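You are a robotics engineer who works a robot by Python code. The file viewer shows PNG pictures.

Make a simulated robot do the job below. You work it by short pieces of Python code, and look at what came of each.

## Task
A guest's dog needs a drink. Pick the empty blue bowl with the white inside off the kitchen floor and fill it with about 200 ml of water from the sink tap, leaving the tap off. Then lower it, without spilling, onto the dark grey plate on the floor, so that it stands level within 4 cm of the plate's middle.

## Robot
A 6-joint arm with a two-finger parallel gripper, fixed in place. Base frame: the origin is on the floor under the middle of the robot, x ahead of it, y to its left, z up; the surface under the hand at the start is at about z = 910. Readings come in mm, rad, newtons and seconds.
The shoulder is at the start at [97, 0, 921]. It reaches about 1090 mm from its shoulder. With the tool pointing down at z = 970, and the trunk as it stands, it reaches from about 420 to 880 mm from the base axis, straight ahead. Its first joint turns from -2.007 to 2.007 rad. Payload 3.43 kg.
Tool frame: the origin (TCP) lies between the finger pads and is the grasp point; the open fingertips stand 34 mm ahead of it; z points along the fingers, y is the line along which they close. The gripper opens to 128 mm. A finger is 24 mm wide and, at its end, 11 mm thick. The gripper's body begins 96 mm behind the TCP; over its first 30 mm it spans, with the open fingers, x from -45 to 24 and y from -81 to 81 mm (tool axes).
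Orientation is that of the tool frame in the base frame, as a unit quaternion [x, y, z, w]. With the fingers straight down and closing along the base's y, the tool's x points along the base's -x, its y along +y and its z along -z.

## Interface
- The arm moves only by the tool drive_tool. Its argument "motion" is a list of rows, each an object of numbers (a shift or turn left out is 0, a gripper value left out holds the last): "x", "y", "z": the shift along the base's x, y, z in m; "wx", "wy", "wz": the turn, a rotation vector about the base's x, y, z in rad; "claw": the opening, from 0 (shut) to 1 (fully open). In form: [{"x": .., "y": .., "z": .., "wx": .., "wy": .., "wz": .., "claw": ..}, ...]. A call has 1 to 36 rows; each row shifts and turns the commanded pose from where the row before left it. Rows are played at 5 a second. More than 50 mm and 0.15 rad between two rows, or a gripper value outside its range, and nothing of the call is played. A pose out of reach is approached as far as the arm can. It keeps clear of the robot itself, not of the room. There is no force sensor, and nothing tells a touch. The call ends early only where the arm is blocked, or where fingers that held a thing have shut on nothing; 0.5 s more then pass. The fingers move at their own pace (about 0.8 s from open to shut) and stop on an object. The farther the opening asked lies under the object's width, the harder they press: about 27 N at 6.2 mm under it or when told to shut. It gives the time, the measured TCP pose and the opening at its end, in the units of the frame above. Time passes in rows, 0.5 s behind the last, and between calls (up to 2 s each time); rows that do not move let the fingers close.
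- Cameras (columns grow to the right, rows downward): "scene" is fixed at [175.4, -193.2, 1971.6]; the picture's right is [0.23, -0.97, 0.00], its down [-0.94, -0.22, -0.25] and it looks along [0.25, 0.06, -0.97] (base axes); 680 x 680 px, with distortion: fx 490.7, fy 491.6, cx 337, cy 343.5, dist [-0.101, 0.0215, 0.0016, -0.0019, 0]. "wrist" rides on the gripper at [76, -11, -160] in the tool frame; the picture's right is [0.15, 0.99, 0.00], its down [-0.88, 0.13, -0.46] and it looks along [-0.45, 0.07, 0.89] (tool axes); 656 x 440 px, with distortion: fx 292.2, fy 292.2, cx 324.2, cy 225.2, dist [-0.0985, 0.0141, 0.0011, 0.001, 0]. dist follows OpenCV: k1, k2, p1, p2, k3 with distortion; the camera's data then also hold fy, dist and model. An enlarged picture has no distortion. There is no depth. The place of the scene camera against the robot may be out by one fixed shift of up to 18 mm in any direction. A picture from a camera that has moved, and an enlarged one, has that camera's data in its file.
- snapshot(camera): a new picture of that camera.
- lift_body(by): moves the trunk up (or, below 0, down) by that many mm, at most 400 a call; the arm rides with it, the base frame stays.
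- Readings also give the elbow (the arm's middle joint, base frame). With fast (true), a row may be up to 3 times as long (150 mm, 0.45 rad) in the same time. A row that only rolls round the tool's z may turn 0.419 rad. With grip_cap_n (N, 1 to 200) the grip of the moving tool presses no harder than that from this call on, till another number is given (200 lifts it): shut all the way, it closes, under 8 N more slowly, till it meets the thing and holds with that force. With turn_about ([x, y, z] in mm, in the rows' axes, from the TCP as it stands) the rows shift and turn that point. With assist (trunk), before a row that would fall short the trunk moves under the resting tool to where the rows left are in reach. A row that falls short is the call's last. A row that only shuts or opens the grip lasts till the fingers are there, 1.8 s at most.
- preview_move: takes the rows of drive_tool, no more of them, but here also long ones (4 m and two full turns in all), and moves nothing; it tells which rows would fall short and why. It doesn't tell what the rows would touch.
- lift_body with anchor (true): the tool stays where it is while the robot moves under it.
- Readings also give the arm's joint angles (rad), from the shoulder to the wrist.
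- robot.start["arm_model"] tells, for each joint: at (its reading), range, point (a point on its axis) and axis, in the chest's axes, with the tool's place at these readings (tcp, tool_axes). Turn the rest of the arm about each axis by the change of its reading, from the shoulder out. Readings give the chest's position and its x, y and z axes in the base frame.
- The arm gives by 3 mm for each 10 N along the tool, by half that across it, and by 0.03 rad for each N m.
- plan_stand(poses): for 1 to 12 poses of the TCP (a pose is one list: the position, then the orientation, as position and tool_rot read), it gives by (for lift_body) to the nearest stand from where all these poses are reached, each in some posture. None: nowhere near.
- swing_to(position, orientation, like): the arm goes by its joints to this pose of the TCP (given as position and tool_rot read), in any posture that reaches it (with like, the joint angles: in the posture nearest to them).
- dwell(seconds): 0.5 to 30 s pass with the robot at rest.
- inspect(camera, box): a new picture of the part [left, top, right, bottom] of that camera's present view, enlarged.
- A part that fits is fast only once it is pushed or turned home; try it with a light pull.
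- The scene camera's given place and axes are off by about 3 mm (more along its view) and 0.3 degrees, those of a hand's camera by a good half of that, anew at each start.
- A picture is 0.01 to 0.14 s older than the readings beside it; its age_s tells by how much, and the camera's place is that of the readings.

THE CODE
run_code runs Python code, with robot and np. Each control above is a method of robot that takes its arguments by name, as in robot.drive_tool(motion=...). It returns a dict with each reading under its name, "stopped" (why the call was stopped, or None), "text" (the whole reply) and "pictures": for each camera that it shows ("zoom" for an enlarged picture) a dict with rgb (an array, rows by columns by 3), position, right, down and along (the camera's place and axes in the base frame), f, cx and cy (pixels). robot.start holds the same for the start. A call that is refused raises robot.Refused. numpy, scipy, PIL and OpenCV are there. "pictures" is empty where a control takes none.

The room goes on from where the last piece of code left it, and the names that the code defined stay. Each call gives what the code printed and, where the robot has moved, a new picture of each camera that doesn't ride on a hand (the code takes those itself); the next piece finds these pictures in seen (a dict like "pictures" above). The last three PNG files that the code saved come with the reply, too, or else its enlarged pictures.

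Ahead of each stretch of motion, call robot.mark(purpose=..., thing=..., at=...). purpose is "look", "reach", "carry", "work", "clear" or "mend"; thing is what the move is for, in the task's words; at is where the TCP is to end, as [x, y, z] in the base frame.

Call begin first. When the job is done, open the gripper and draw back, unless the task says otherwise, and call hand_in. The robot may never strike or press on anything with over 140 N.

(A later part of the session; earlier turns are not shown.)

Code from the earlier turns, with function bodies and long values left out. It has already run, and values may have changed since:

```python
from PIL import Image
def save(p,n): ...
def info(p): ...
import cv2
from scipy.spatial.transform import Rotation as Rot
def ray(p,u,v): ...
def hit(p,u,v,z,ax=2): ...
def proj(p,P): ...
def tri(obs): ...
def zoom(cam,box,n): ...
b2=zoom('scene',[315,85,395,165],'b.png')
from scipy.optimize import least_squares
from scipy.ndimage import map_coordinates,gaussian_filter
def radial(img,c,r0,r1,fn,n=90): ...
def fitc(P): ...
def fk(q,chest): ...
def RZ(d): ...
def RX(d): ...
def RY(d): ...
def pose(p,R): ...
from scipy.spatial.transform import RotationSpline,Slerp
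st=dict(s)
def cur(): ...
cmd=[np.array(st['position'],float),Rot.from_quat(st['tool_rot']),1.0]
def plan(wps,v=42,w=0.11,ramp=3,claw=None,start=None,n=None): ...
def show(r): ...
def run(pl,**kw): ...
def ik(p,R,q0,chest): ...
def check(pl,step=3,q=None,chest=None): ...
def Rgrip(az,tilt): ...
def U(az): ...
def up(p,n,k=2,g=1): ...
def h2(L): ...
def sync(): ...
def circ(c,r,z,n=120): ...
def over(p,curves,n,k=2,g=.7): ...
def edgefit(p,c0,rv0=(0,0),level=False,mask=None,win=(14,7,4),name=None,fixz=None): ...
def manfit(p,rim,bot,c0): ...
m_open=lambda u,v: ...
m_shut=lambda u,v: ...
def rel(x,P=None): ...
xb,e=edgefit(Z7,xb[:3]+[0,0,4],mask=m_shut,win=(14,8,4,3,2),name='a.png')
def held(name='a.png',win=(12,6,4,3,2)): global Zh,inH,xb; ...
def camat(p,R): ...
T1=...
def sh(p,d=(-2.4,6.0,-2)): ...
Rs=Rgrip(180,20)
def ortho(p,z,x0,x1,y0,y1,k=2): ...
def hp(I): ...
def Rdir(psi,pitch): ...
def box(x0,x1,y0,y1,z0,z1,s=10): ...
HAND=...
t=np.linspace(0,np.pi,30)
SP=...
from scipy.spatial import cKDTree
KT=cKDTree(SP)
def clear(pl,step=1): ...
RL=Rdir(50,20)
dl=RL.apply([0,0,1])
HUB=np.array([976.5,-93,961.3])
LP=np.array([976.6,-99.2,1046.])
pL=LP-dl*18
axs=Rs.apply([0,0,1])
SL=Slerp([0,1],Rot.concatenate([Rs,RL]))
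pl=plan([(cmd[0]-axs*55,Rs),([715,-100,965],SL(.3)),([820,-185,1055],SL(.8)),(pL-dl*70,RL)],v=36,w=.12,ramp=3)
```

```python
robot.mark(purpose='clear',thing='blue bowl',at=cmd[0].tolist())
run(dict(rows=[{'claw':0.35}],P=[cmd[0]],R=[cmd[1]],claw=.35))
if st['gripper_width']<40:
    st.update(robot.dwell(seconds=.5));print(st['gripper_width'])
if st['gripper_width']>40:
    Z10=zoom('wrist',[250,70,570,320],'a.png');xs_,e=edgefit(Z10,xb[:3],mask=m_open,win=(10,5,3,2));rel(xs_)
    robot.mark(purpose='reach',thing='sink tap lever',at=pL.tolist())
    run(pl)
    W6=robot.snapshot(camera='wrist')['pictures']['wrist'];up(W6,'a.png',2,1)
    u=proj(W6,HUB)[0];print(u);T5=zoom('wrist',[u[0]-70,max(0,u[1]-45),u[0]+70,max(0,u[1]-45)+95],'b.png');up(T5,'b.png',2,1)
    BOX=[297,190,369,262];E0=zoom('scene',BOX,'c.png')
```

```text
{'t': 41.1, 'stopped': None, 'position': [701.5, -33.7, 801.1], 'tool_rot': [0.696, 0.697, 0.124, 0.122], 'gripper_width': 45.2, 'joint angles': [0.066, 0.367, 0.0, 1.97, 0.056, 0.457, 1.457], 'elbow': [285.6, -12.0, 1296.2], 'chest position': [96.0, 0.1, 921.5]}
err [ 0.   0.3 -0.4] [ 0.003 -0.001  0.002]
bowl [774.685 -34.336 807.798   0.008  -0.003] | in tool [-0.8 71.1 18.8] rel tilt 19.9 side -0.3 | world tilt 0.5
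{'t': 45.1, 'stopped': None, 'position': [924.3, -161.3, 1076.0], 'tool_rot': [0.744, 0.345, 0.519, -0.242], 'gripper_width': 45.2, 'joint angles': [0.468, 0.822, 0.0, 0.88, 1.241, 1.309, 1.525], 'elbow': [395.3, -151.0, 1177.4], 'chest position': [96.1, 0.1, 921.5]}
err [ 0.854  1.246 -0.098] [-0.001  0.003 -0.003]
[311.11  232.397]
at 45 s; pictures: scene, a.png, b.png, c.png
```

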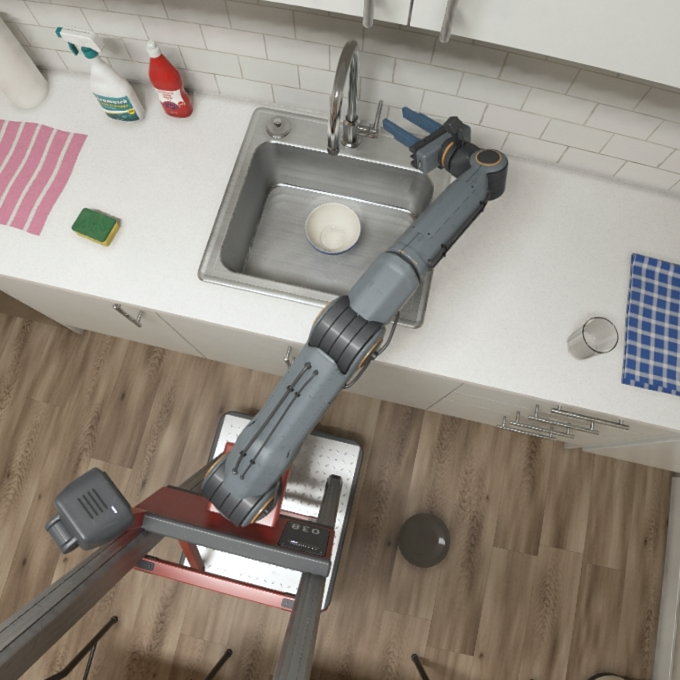

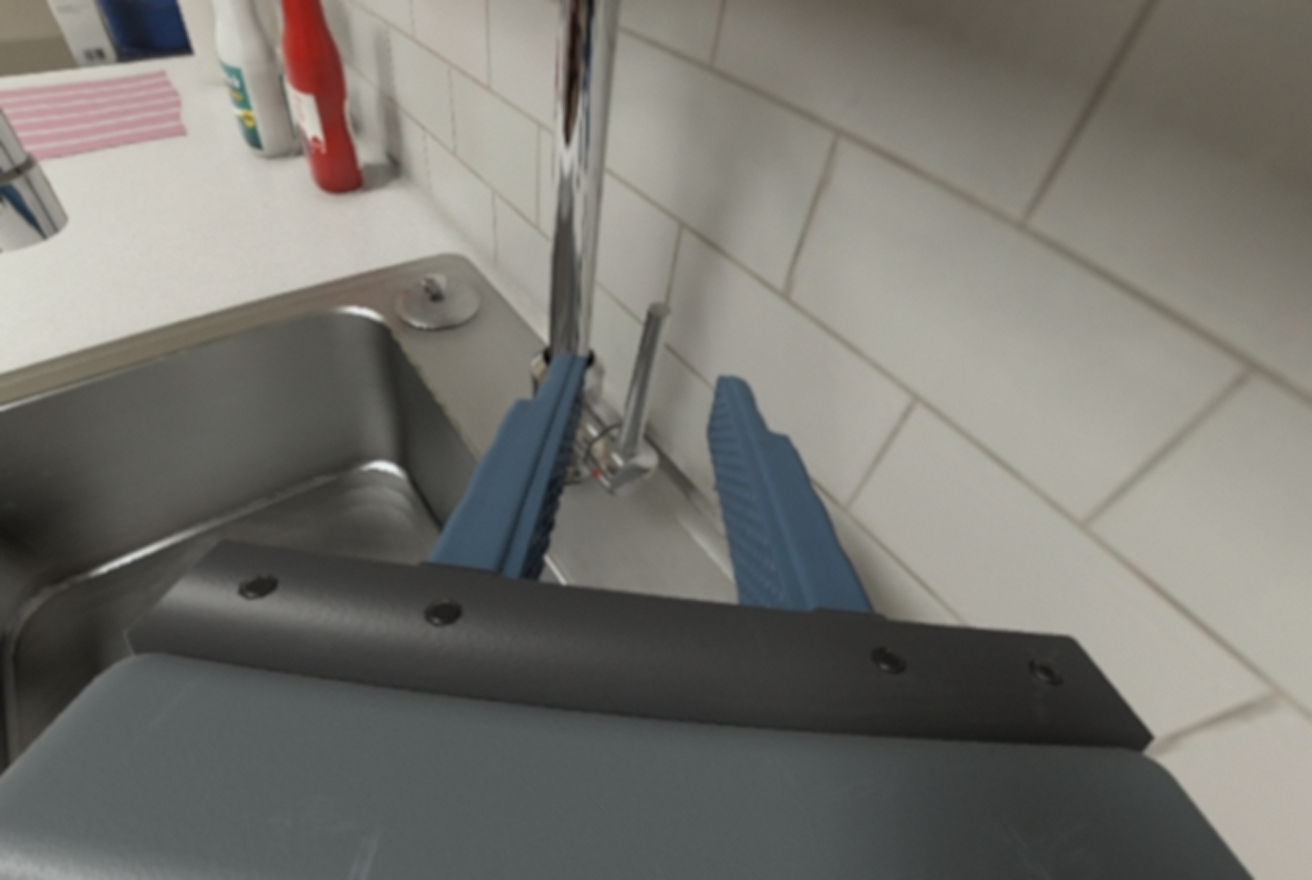

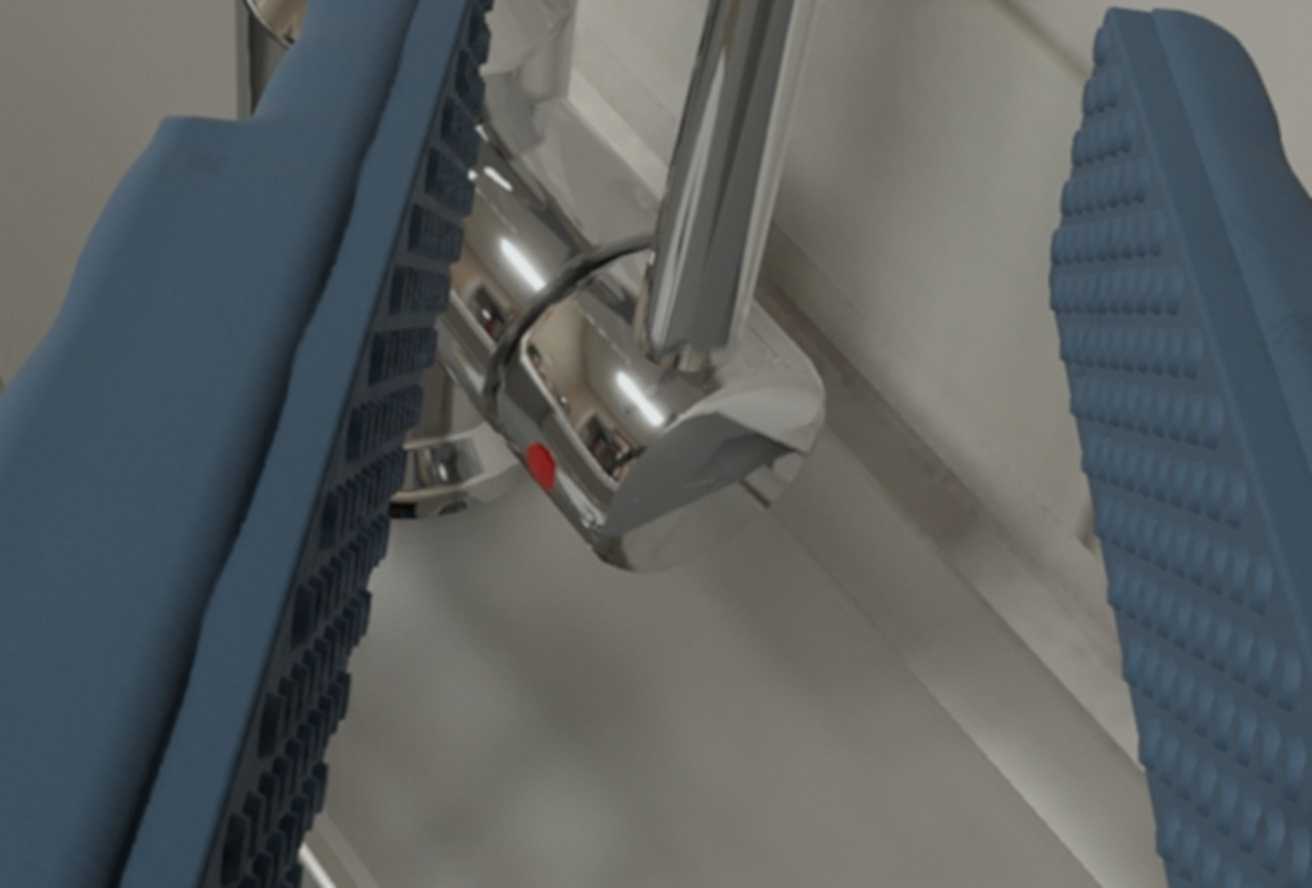

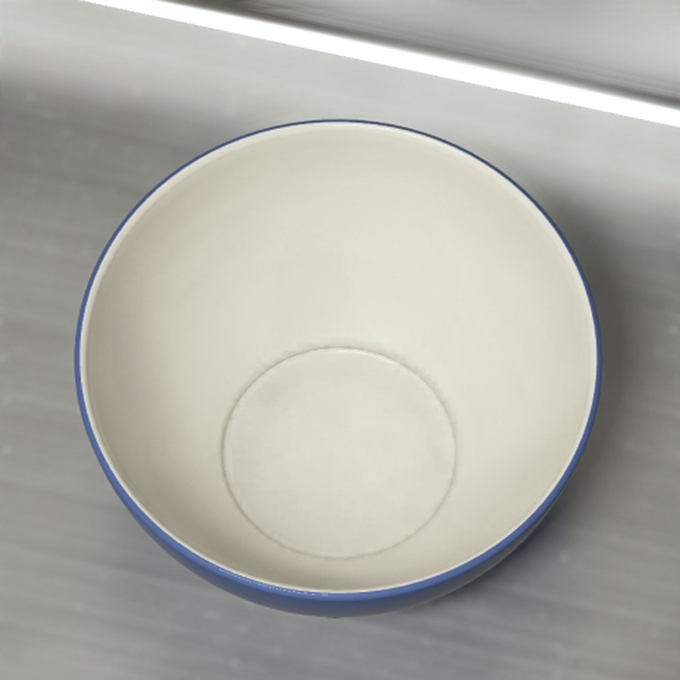

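```python
T6=zoom('wrist',[270,130,380,205],'a.png')
top,e=tri([(sh(b2),551,144),(T1,*h2((903,472))),(W6,*h2((659,311)))]);print(top,e)
dot,e=tri([(sh(b2),482,443),(T1,*h2((285,175))),(T5,*h2((540,467)))]);print(dot,e)
print('by wrist only',hit(W6,*h2((659,311)),top[2]),hit(T5,*h2((540,467)),dot[2]),hit(T5,*h2((712,477)),dot[2]))
xE,e=edgefit(E0,[777,-40,809],win=(30,12,5,3));print(xE,e)
ring=radial(gaussian_filter(E0['rgb'].astype(float).mean(2),1),(339,452),100,124,np.argmin)
for dz in(58,60,62):print(dz,fitc(np.array([hit(E0,*q,xE[2]-dz) for q in ring])))
tw=hit(W6,*h2((659,311)),top[2])
LP=tw+[0,1.4,-20];HUB=np.array([tw[0],dot[1]+(tw[1]-top[1]),dot[2]]);pL=LP-dl*18;print(LP,HUB,pL)
if np.linalg.norm(tw-[976.6,-100.5,1066.7])<7:
    pl=plan([(pL,RL)],v=20,ramp=2);pl['rows']+=[{},{'claw':0.0},{}];pl['claw']=0
    robot.mark(purpose='reach',thing='sink tap lever',at=pL.tolist())
    run(pl)
    LB=[315,85,395,165];L0=zoom('scene',LB,'b.png');E1=zoom('scene',BOX,'c.png')
    T6=zoom('wrist',[230,140,430,300],'a.png')
```

```text
[ 976.242 -100.487 1066.726] [0.6, 0.7, 0.3]
[960.109 -91.958 961.659] [1.1, 0.8, 0.4]
by wrist only [ 975.791 -100.708 1066.726] [960.344 -91.567 961.659] [ 976.751 -103.029  961.659]
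[780.484 -39.803 804.41    0.011  -0.007] 0.026974833953389066
58 (array([779.379, -39.823,  34.628]), np.float64(1.6636331781612628))
60 (array([780.365, -39.573,  34.684]), np.float64(1.6664075581577045))
62 (array([781.351, -39.322,  34.741]), np.float64(1.6691819198406201))
[ 975.791  -99.308 1046.726] [975.791 -92.178 961.659] [ 964.918 -112.265 1052.882]
{'t': 47.6, 'stopped': None, 'position': [966.8, -113.2, 1051.8], 'tool_rot': [0.746, 0.34, 0.517, -0.248], 'gripper_width': 11.7, 'joint angles': [0.387, 0.901, 0.0, 0.794, 1.243, 1.241, 1.576], 'elbow': [426.0, -137.4, 1149.1], 'chest position': [96.1, 0.0, 921.5]}
err [ 1.882 -0.935 -1.082] [ 0.011  0.015 -0.004]
at 48 s; pictures: scene, b.png, c.png, a.png
```

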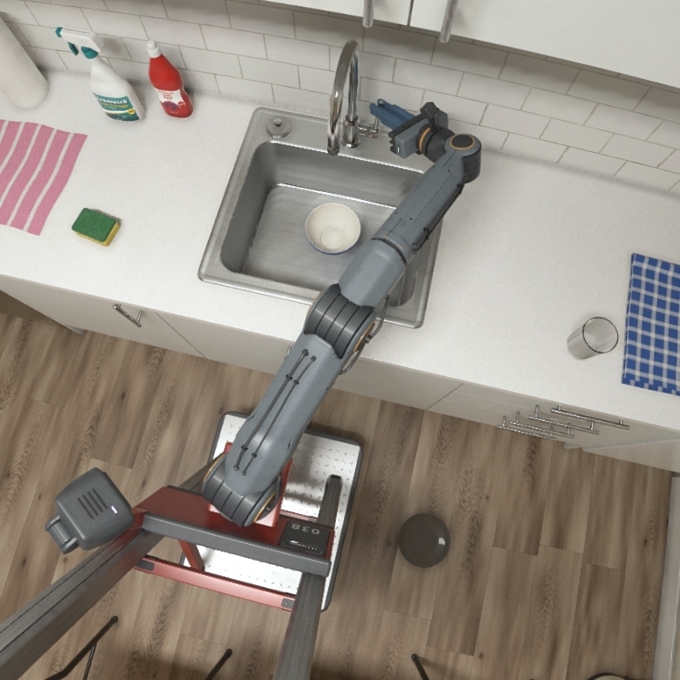

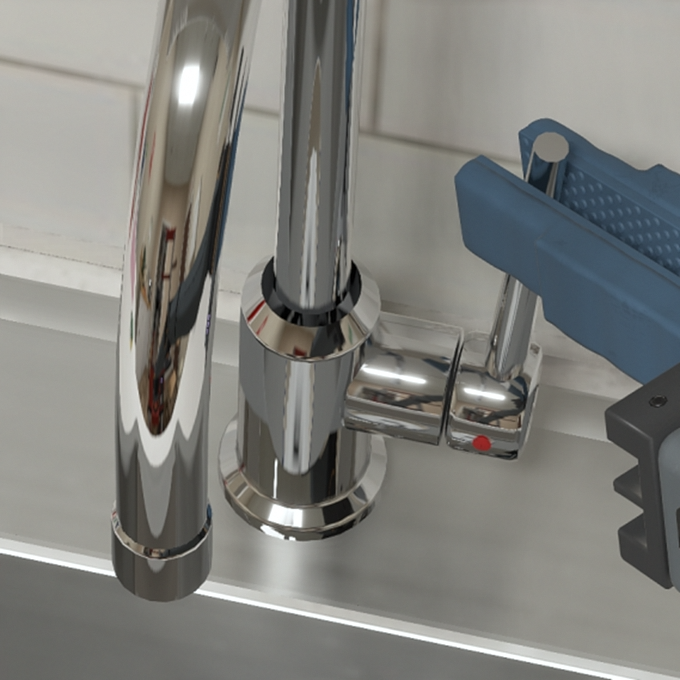

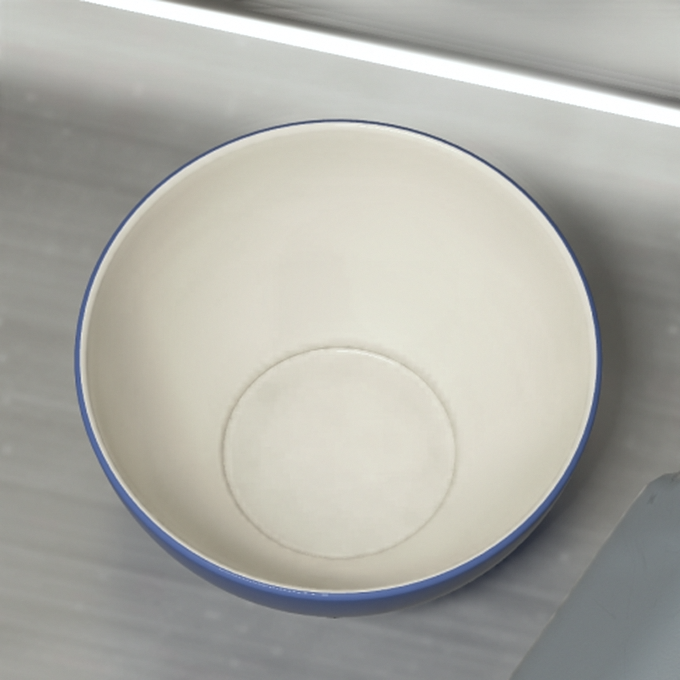

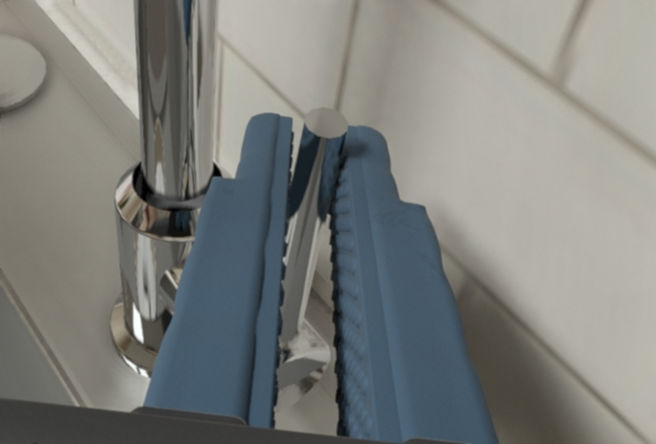

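```python
C0=(cmd[0].copy(),cmd[1]);ang=[0.,0.];LOG=[]
def lever(out,fwd=0,n=2):
    Q=RY(-fwd)*RX(out);p=HUB+Q.apply(C0[0]-HUB);pl=plan([(p,Q*C0[1])],n=n,ramp=0)
    robot.mark(purpose='work',thing='sink tap lever',at=p.tolist());t0=st['t'];run(pl);ang[:]=out,fwd;LOG.append(('move',t0,st['t'],out,fwd))
def levtop(L):
    tpl=L0['rgb'][128:164,532:570];r=cv2.matchTemplate(L['rgb'],tpl,cv2.TM_CCOEFF_NORMED);_,m,_,loc=cv2.minMaxLoc(r);return loc[0]-532,loc[1]-128,round(m,2)
PICS=[]
def look():
    global L1,E1
    E1=zoom('scene',BOX,'c.png');PICS.append((st['t'],E1));L1=zoom('scene',LB,'b.png');print('t',st['t'],'lever px',levtop(L1))
lever(3);look()
```

```text
{'t': 48.3, 'stopped': None, 'position': [966.4, -111.3, 1050.7], 'tool_rot': [0.737, 0.337, 0.526, -0.259], 'gripper_width': 11.3, 'joint angles': [0.393, 0.906, 0.0, 0.803, 1.281, 1.253, 1.553], 'elbow': [427.3, -134.7, 1146.4], 'chest position': [96.1, 0.4, 921.5]}
err [ 1.482  5.712 -1.006] [-0.011  0.001  0.004]
t 48.3 lever px (-1, 3, 0.98)
at 48 s; pictures: scene, c.png, b.png
```

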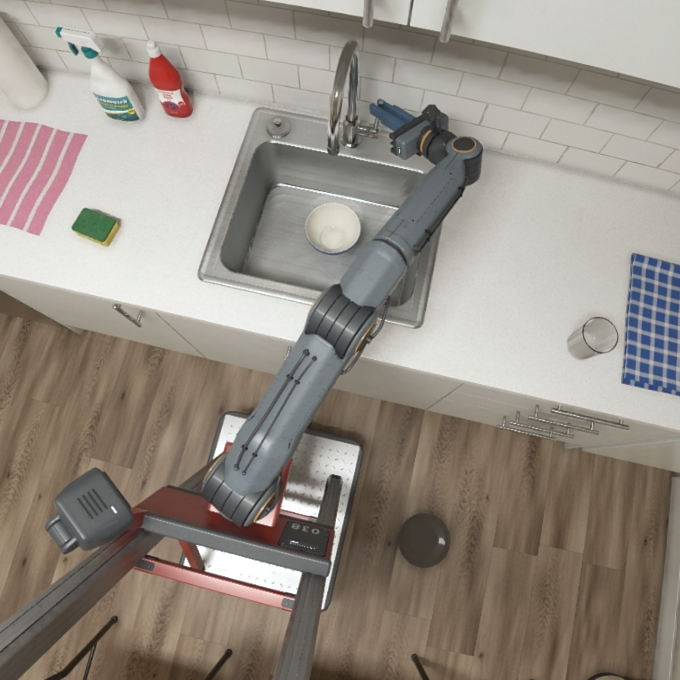

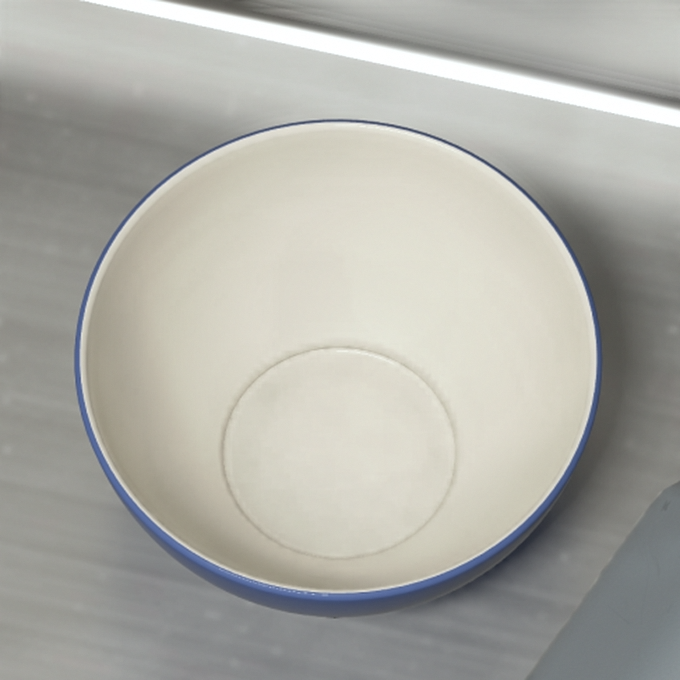

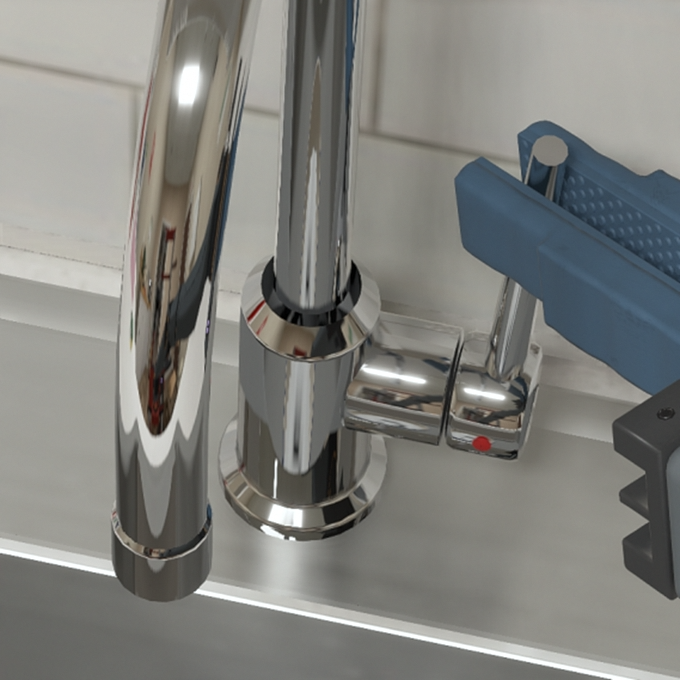

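```python
def levang(L):
    dx,dy,m=levtop(L);A_=np.arange(-5,60,.05);h=np.array([top[0],top[1],dot[2]])
    q=proj(sh(L),h+Rot.from_euler('y',-A_[:,None],degrees=True).apply(top-h))-proj(sh(L),top)
    e=np.linalg.norm(q-[dx,dy],axis=1);return round(A_[e.argmin()],1),round(e.min(),1),m
lever(0,7,3);look();print(levang(L1))
```

```text
{'t': 49.4, 'stopped': None, 'position': [955.7, -111.1, 1050.2], 'tool_rot': [0.71, 0.353, 0.565, -0.228], 'gripper_width': 11.2, 'joint angles': [0.398, 0.831, 0.0, 0.979, 1.381, 1.201, 1.332], 'elbow': [411.1, -132.1, 1174.9], 'chest position': [96.2, -0.1, 921.5]}
err [ 1.818  1.165 -0.677] [ 0.019  0.008 -0.003]
t 49.4 lever px (-171, 102, 0.68)
(np.float64(21.3), np.float64(143.4), 0.68)
at 50 s; pictures: scene, c.png, b.png
```

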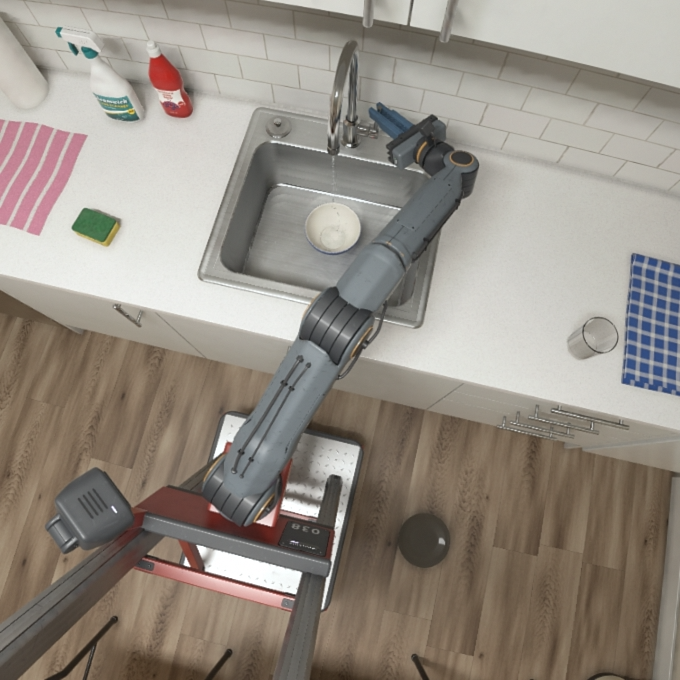

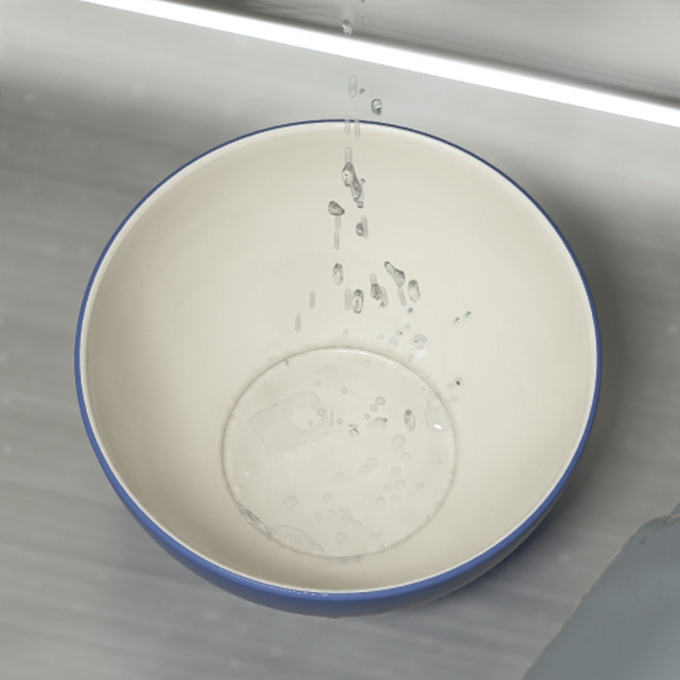

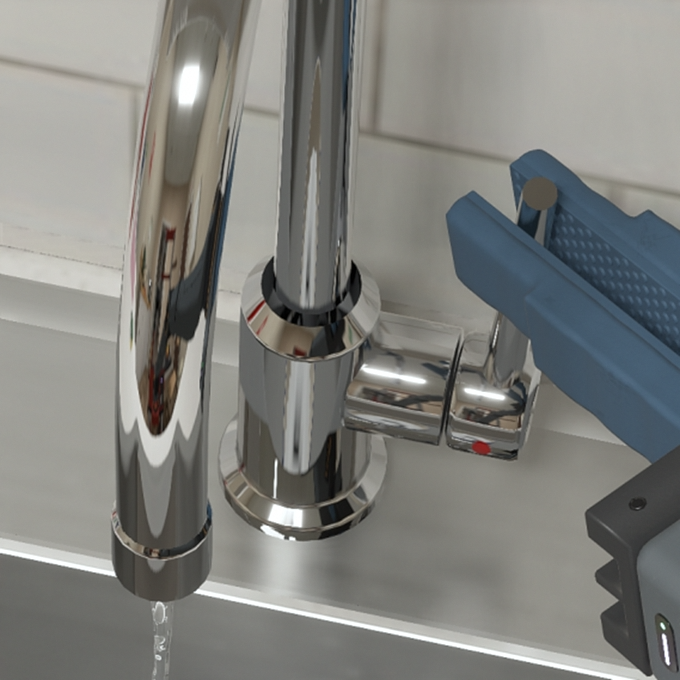

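```python
EE=PICS[0][1]
def diffim(E,n,gain=6):
    d=gaussian_filter(E['rgb'].astype(float)-EE['rgb'].astype(float),(1,1,0));d-=np.median(d[140:200,250:430],axis=(0,1))
    Image.fromarray(cv2.resize(np.clip(128+gain*d,0,255).astype(np.uint8),None,fx=1.5,fy=1.5)).save(n)
def watch(sec=.5):
    global E1
    st.update(robot.dwell(seconds=sec));E1=zoom('scene',BOX,'c.png');PICS.append((st['t'],E1));print('t',st['t']);diffim(E1,'b.png')
watch()
```

```text
t 52.3
at 52 s; pictures: scene, c.png, b.png
```

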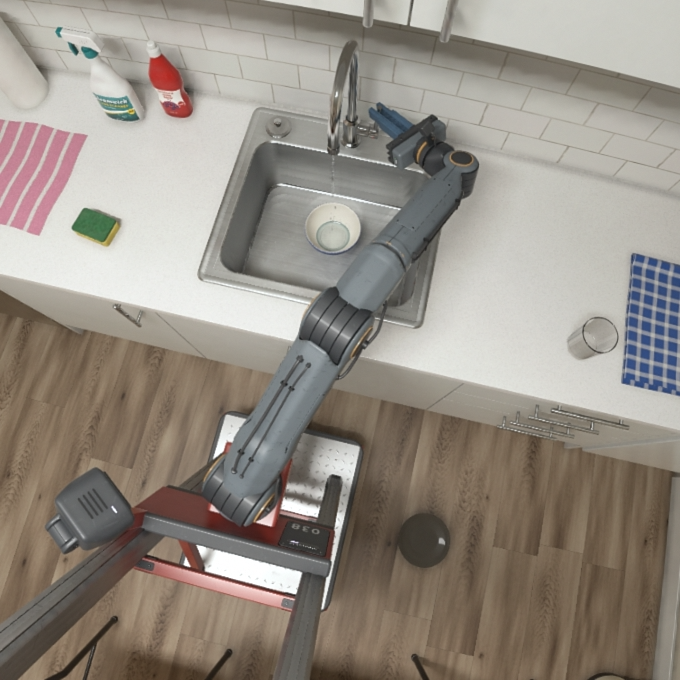

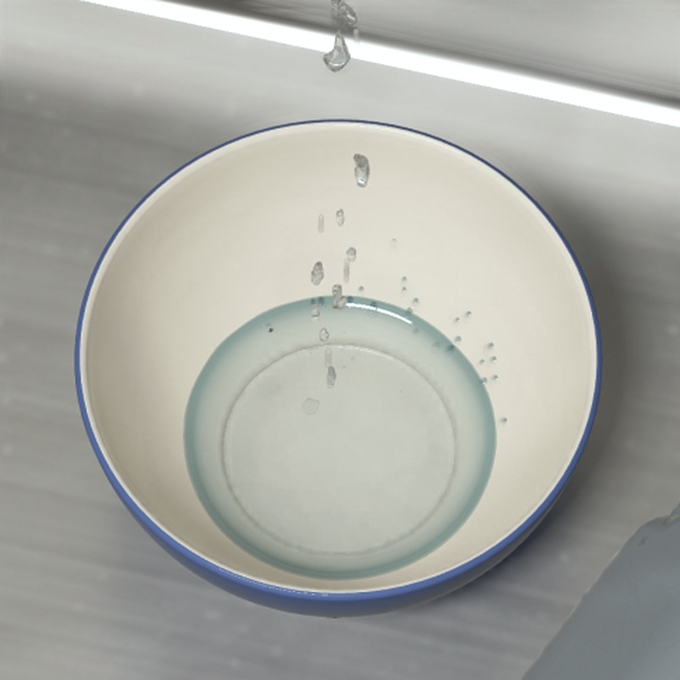

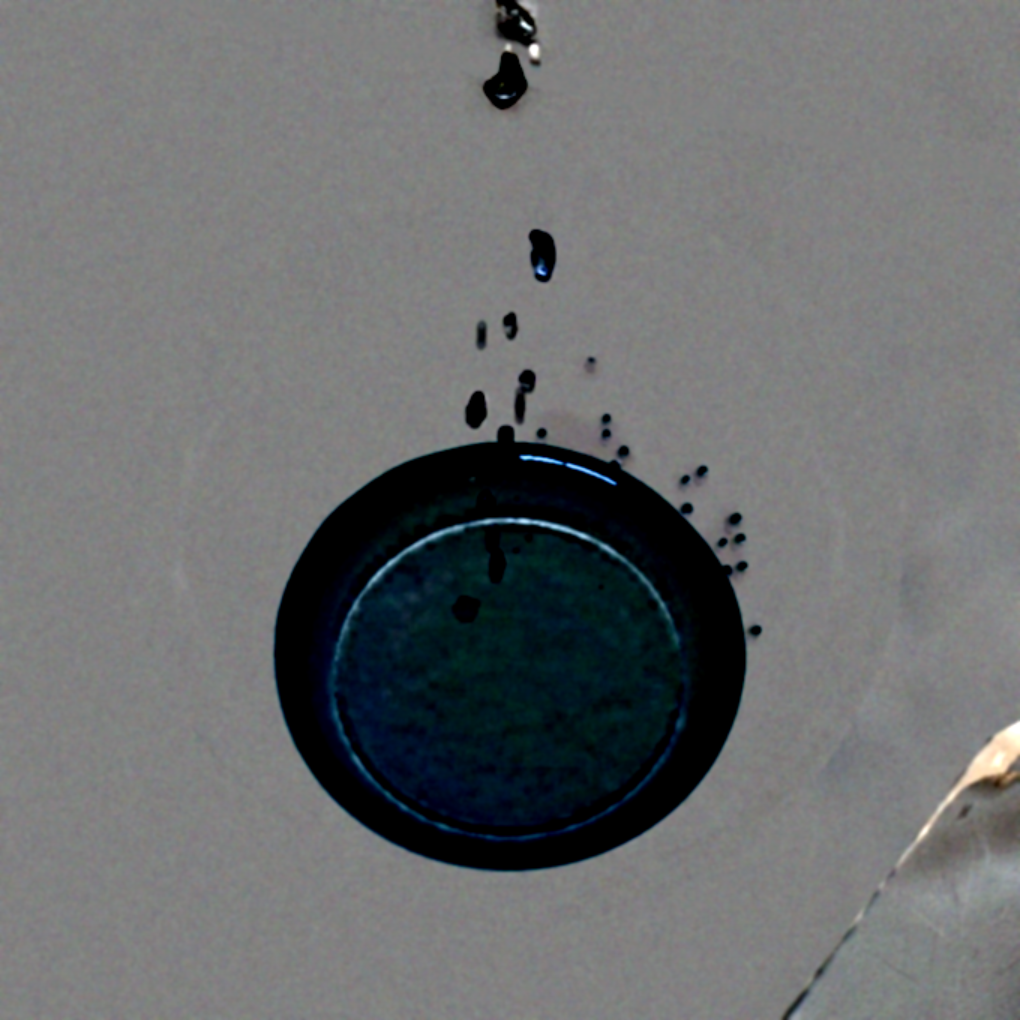

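```python
def wfit(E):
    d=gaussian_filter(E['rgb'][...,0].astype(float)-EE['rgb'][...,0].astype(float),.8);d-=np.median(d[135:165,270:420])
    m=(d<-25).astype(np.uint8)
    keep=np.zeros_like(m);cv2.fillPoly(keep,[proj(E,circ(xE,71,xE[2])).astype(np.int32)],1);m*=keep
    cs,_=cv2.findContours(m,cv2.RETR_EXTERNAL,cv2.CHAIN_APPROX_NONE);c=max(cs,key=len)[:,0]
    hull=cv2.convexHull(c);c=np.array([q for q in c[::3] if abs(cv2.pointPolygonTest(hull,(float(q[0]),float(q[1])),True))<12],float)
    D=np.array([ray(E,*q)[1] for q in c]);o=np.array(E['position'])
    rad=lambda D,z:np.linalg.norm((o+D*((z-o[2])/D[:,2])[:,None])[:,:2]-xE[:2],axis=1)
    near=(rad(D,xE[2])>68.5)&(c[:,1]>380);D=D[~near]
    r=least_squares(lambda y:rad(D,xE[2]-60+y[1])-y[0],[55,18],loss='cauchy',f_scale=.4)
    return r.x[0],r.x[1],np.median(abs(r.fun))
WL=[]
def add(t,E):
    r,h,e=wfit(E);r0,h0,V0=WL[-1][1:4] if WL else (34.6,0,0)
    V=V0+np.pi/3*(h-h0)*(r*r+r*r0+r0*r0)/1e3;WL.append((t,r,h,V,e));print(np.round(WL[-1],2))
try:
    add(*PICS[-1])
    while True:
        st.update(robot.dwell(seconds=.7));E1=robot.inspect(camera='scene',box=BOX)['pictures']['zoom'];PICS.append((st['t'],E1));add(*PICS[-1])
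        Wn=np.array(WL);Qf,b_=np.polyfit(Wn[:,0],Wn[:,3],1)
        tc=.5*(48.4+200/Qf)+.5*((200-b_)/Qf-.8);left=tc-st['t']-.15;print('  flow',round(Qf,1),'shut at',round(tc,1))
        if st['t']>68:break
        if left<1.3:
            if left>.35:st.update(robot.dwell(seconds=max(.5,left-.1)))
            break
finally:
    lever(0,-.8,3)
st.update(robot.dwell(seconds=1));look();add(*PICS[-1])
over(E1,[circ(xE,WL[-1][1],xE[2]-60+WL[-1][2])],'a.png',k=1,g=1)
```

```text
[52.3  45.91 10.37 53.15  0.13]
[55.1  51.7  15.06 88.26  0.37]
  flow 12.5 shut at 63.8
[ 55.9   52.85  16.82 103.4    0.37]
  flow 13.6 shut at 62.7
[ 56.7   53.72  17.26 107.26   0.25]
  flow 12.8 shut at 63.5
[ 57.5   54.64  19.16 124.79   0.15]
  flow 13.4 shut at 62.9
[ 58.3   55.74  20.64 138.98   0.23]
  flow 14.0 shut at 62.4
[ 59.1   56.96  20.96 142.18   0.25]
  flow 13.6 shut at 62.7
[ 59.9   57.78  22.29 155.98   0.16]
  flow 13.7 shut at 62.7
[ 60.7   58.65  24.05 174.64   0.17]
  flow 14.1 shut at 62.3
[ 61.5   59.45  24.83 183.17   0.27]
  flow 14.3 shut at 62.2
{'t': 63.1, 'stopped': None, 'position': [965.6, -112.0, 1052.1], 'tool_rot': [0.748, 0.343, 0.513, -0.246], 'gripper_width': 11.2, 'joint angles': [0.387, 0.897, 0.0, 0.796, 1.23, 1.243, 1.58], 'elbow': [424.6, -136.3, 1149.9], 'chest position': [95.9, 0.1, 921.6]}
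err [-0.593  0.265 -0.925] [ 0.001  0.006 -0.002]
t 64.2 lever px (-2, 7, 0.97)
[ 64.2   60.48  26.44 201.39   0.23]
at 64 s; pictures: scene, c.png, b.png, a.png
```

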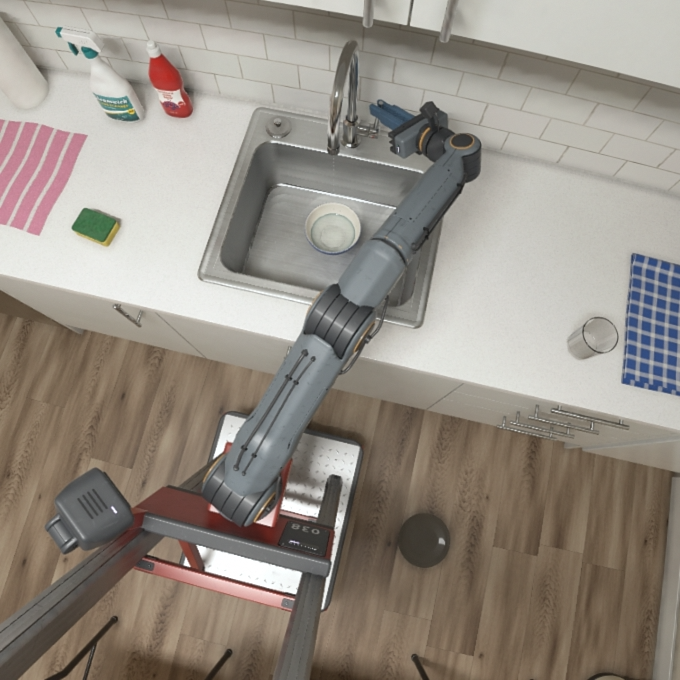

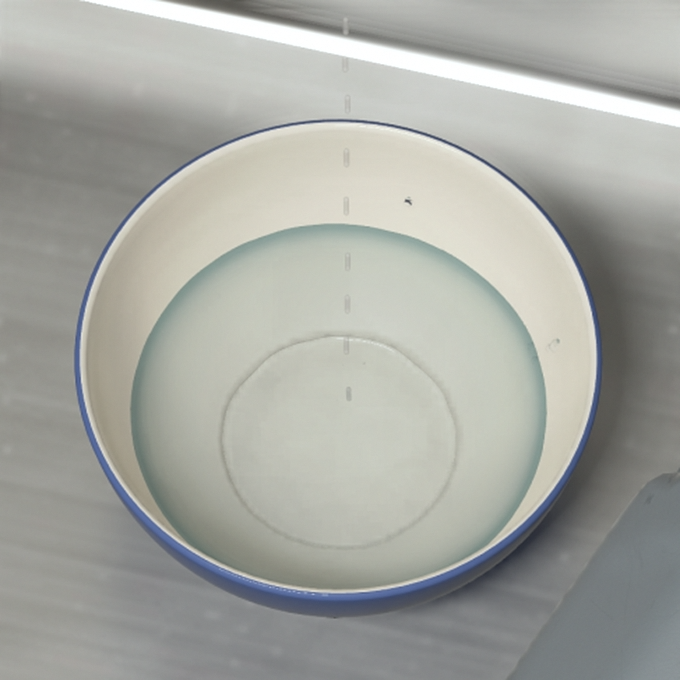

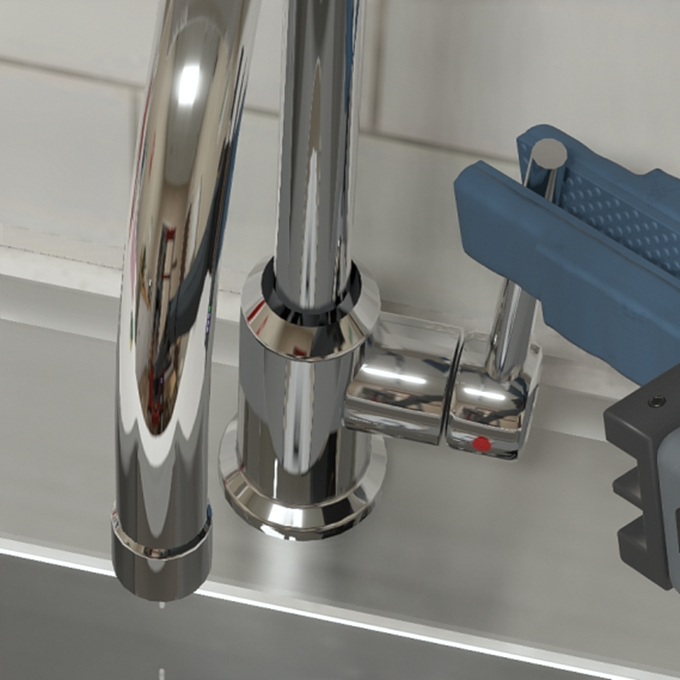

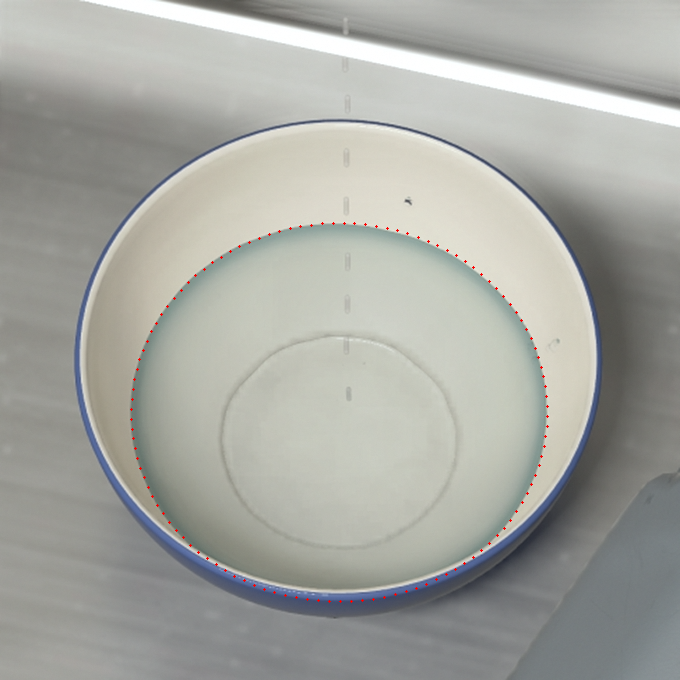

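```python
lever(0,-2.8,1)
st.update(robot.dwell(seconds=.8));look();add(*PICS[-1])
```

```text
{'t': 65.1, 'stopped': None, 'position': [968.1, -111.8, 1051.5], 'tool_rot': [0.755, 0.341, 0.5, -0.253], 'gripper_width': 11.2, 'joint angles': [0.384, 0.927, 0.0, 0.728, 1.197, 1.269, 1.644], 'elbow': [431.2, -135.7, 1139.6], 'chest position': [95.7, 0.1, 921.6]}
err [-1.288  0.465 -1.804] [0.001 0.004 0.004]
t 65.9 lever px (1, -2, 0.94)
[ 65.9   58.99  25.15 186.97   0.16]
at 66 s; pictures: scene, c.png, b.png
```

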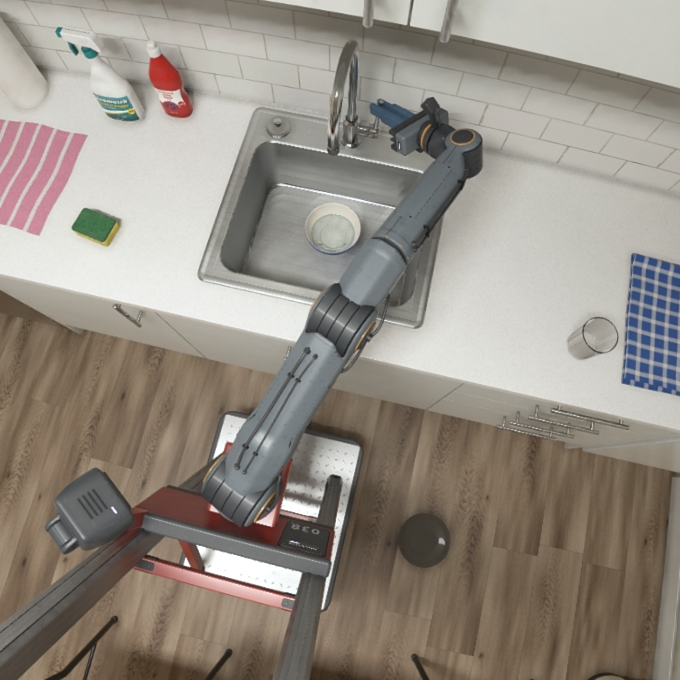

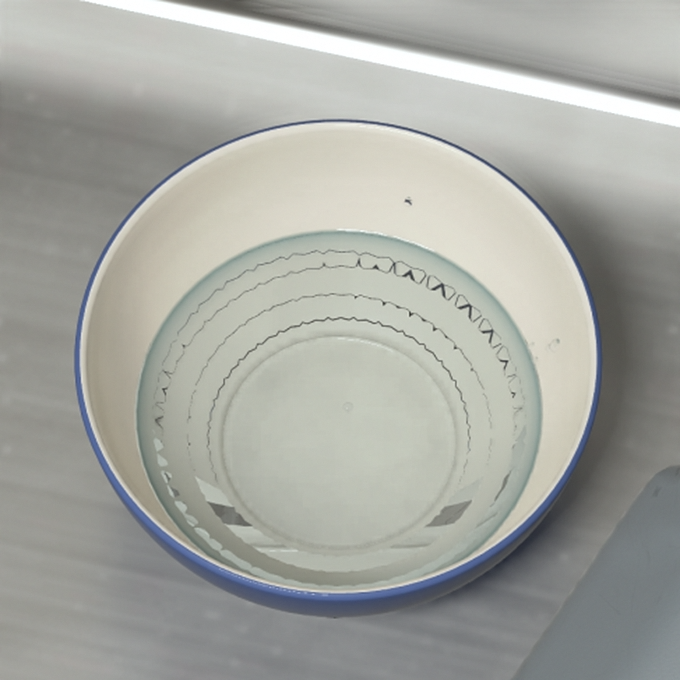

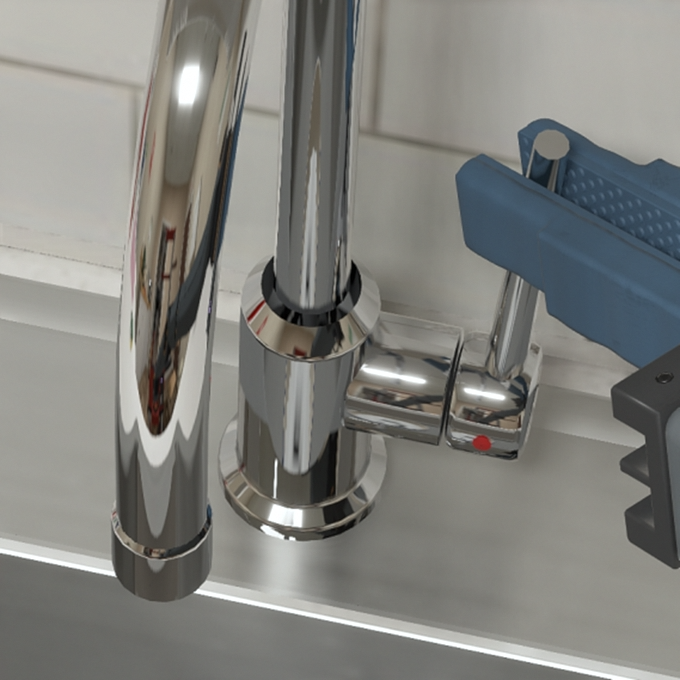

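```python
E2=zoom('scene',[303,199,363,259],'c.png')
xE2,e=edgefit(E2,xE[:3],win=(8,4,3));print(xE2,e)
# ring of the bowl's floor in the empty picture
g=gaussian_filter((E0['rgb'].astype(float)+EE['rgb']).mean(2),.8)
def snap(p,img,C,w,fn):
    q=proj(p,C);t=np.gradient(q,axis=0);nn=np.c_[t[:,1],-t[:,0]];nn/=np.linalg.norm(nn,axis=1)[:,None]
    if ((q-q.mean(0))*nn).sum()<0:nn=-nn
    r=np.arange(-w,w,.1);return np.array([(a+r[:,None]*b)[fn(map_coordinates(img,(a+r[:,None]*b).T[::-1],order=3,prefilter=False))] for a,b in zip(q,nn)])
rg=snap(E0,g,circ([780.4,-39.6],34.6,xE[2]-60),5,np.argmin)
cr=fitc(np.array([hit(E0,*q,xE[2]-60) for q in rg]));print('ring',cr)
we=snap(E2,gaussian_filter(E2['rgb'][...,0].astype(float),.8),circ(xE,59,xE[2]-60+25.2),6,lambda a:np.argmax(np.gradient(a)))
we=np.array([q for q in we if np.linalg.norm(hit(E2,*q,xE[2])[:2]-xE[:2])<68])
for h in(23,24,25,26,27):
    c_,e=fitc(np.array([hit(E2,*q,xE[2]-60+h) for q in we]));print(h,c_,round(e,2),'axis',cr[0][:2]+(xE[:2]-cr[0][:2])*h/60)
Wn=np.array(WL[:-1]);pc=np.polyfit(np.r_[0,0,0,Wn[:,2]],np.r_[34.6,34.6,34.6,Wn[:,1]-.2],2)
Vh=lambda h:np.pi*np.trapezoid(np.polyval(pc,np.linspace(0,h,200))**2,dx=h/199)/1e3
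print(pc,[(h,round(Vh(h))) for h in(24,25,26,27)])
```

```text
[780.85  -39.683 803.708   0.011  -0.008] 0.02657909860248253
ring (array([780.562, -39.542,  34.562]), np.float64(0.10571844911316307))
23 [781.379 -39.431  59.08 ] 0.14 axis [780.532 -39.642]
24 [780.876 -39.558  59.031] 0.13 axis [780.531 -39.647]
25 [780.373 -39.686  58.982] 0.13 axis [780.53  -39.651]
26 [779.869 -39.814  58.933] 0.13 axis [780.528 -39.655]
27 [779.366 -39.941  58.884] 0.13 axis [780.527 -39.66 ]
[-0.01   1.253 34.55 ] [(24, 174), (25, 185), (26, 197), (27, 208)]
at 66 s; pictures: c.png
```

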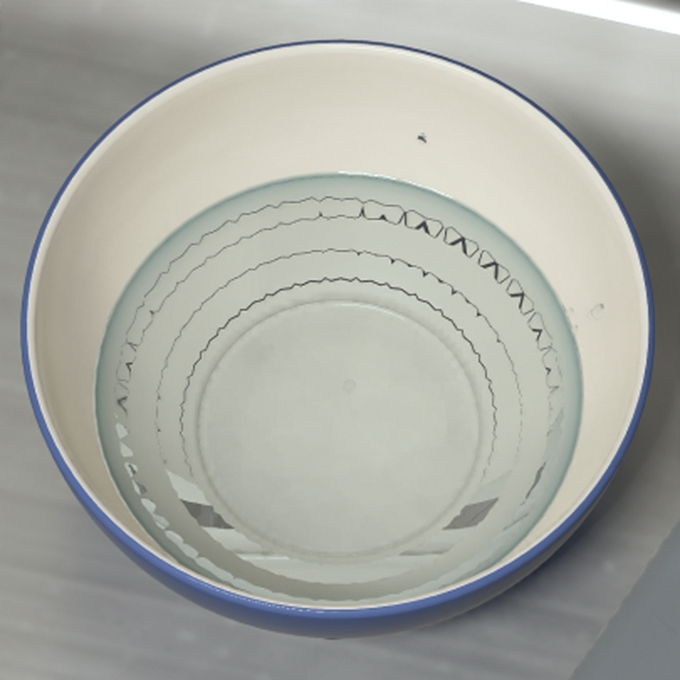

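```python
def lpose(fwd):
    Q=RY(-fwd);return HUB+Q.apply(C0[0]-HUB),Q*C0[1]
pa=plan([lpose(7)],n=3,ramp=0);pb=plan([lpose(-2.8)],n=3,ramp=0,start=[*lpose(7),0])
pb['rows']=pa['rows']+[{},{}]+pb['rows']
robot.mark(purpose='work',thing='sink tap lever',at=pb['P'][-1].tolist())
run(pb)
st.update(robot.dwell(seconds=2));look();r_,h_,e=wfit(E1);print(r_,h_,e,'ml',Vh(h_-.45))
```

```text
{'t': 67.9, 'stopped': None, 'position': [968.0, -111.8, 1051.4], 'tool_rot': [0.754, 0.34, 0.502, -0.253], 'gripper_width': 11.2, 'joint angles': [0.386, 0.925, 0.0, 0.737, 1.203, 1.265, 1.639], 'elbow': [430.7, -135.8, 1142.6], 'chest position': [95.9, 0.1, 921.6]}
err [-1.388  0.465 -1.904] [0.004 0.    0.002]
t 69.9 lever px (1, -2, 0.94)
61.05738842126183 27.586755798993696 0.16524134944340574 ml 209.62014411004031
at 70 s; pictures: scene, c.png, b.png
```

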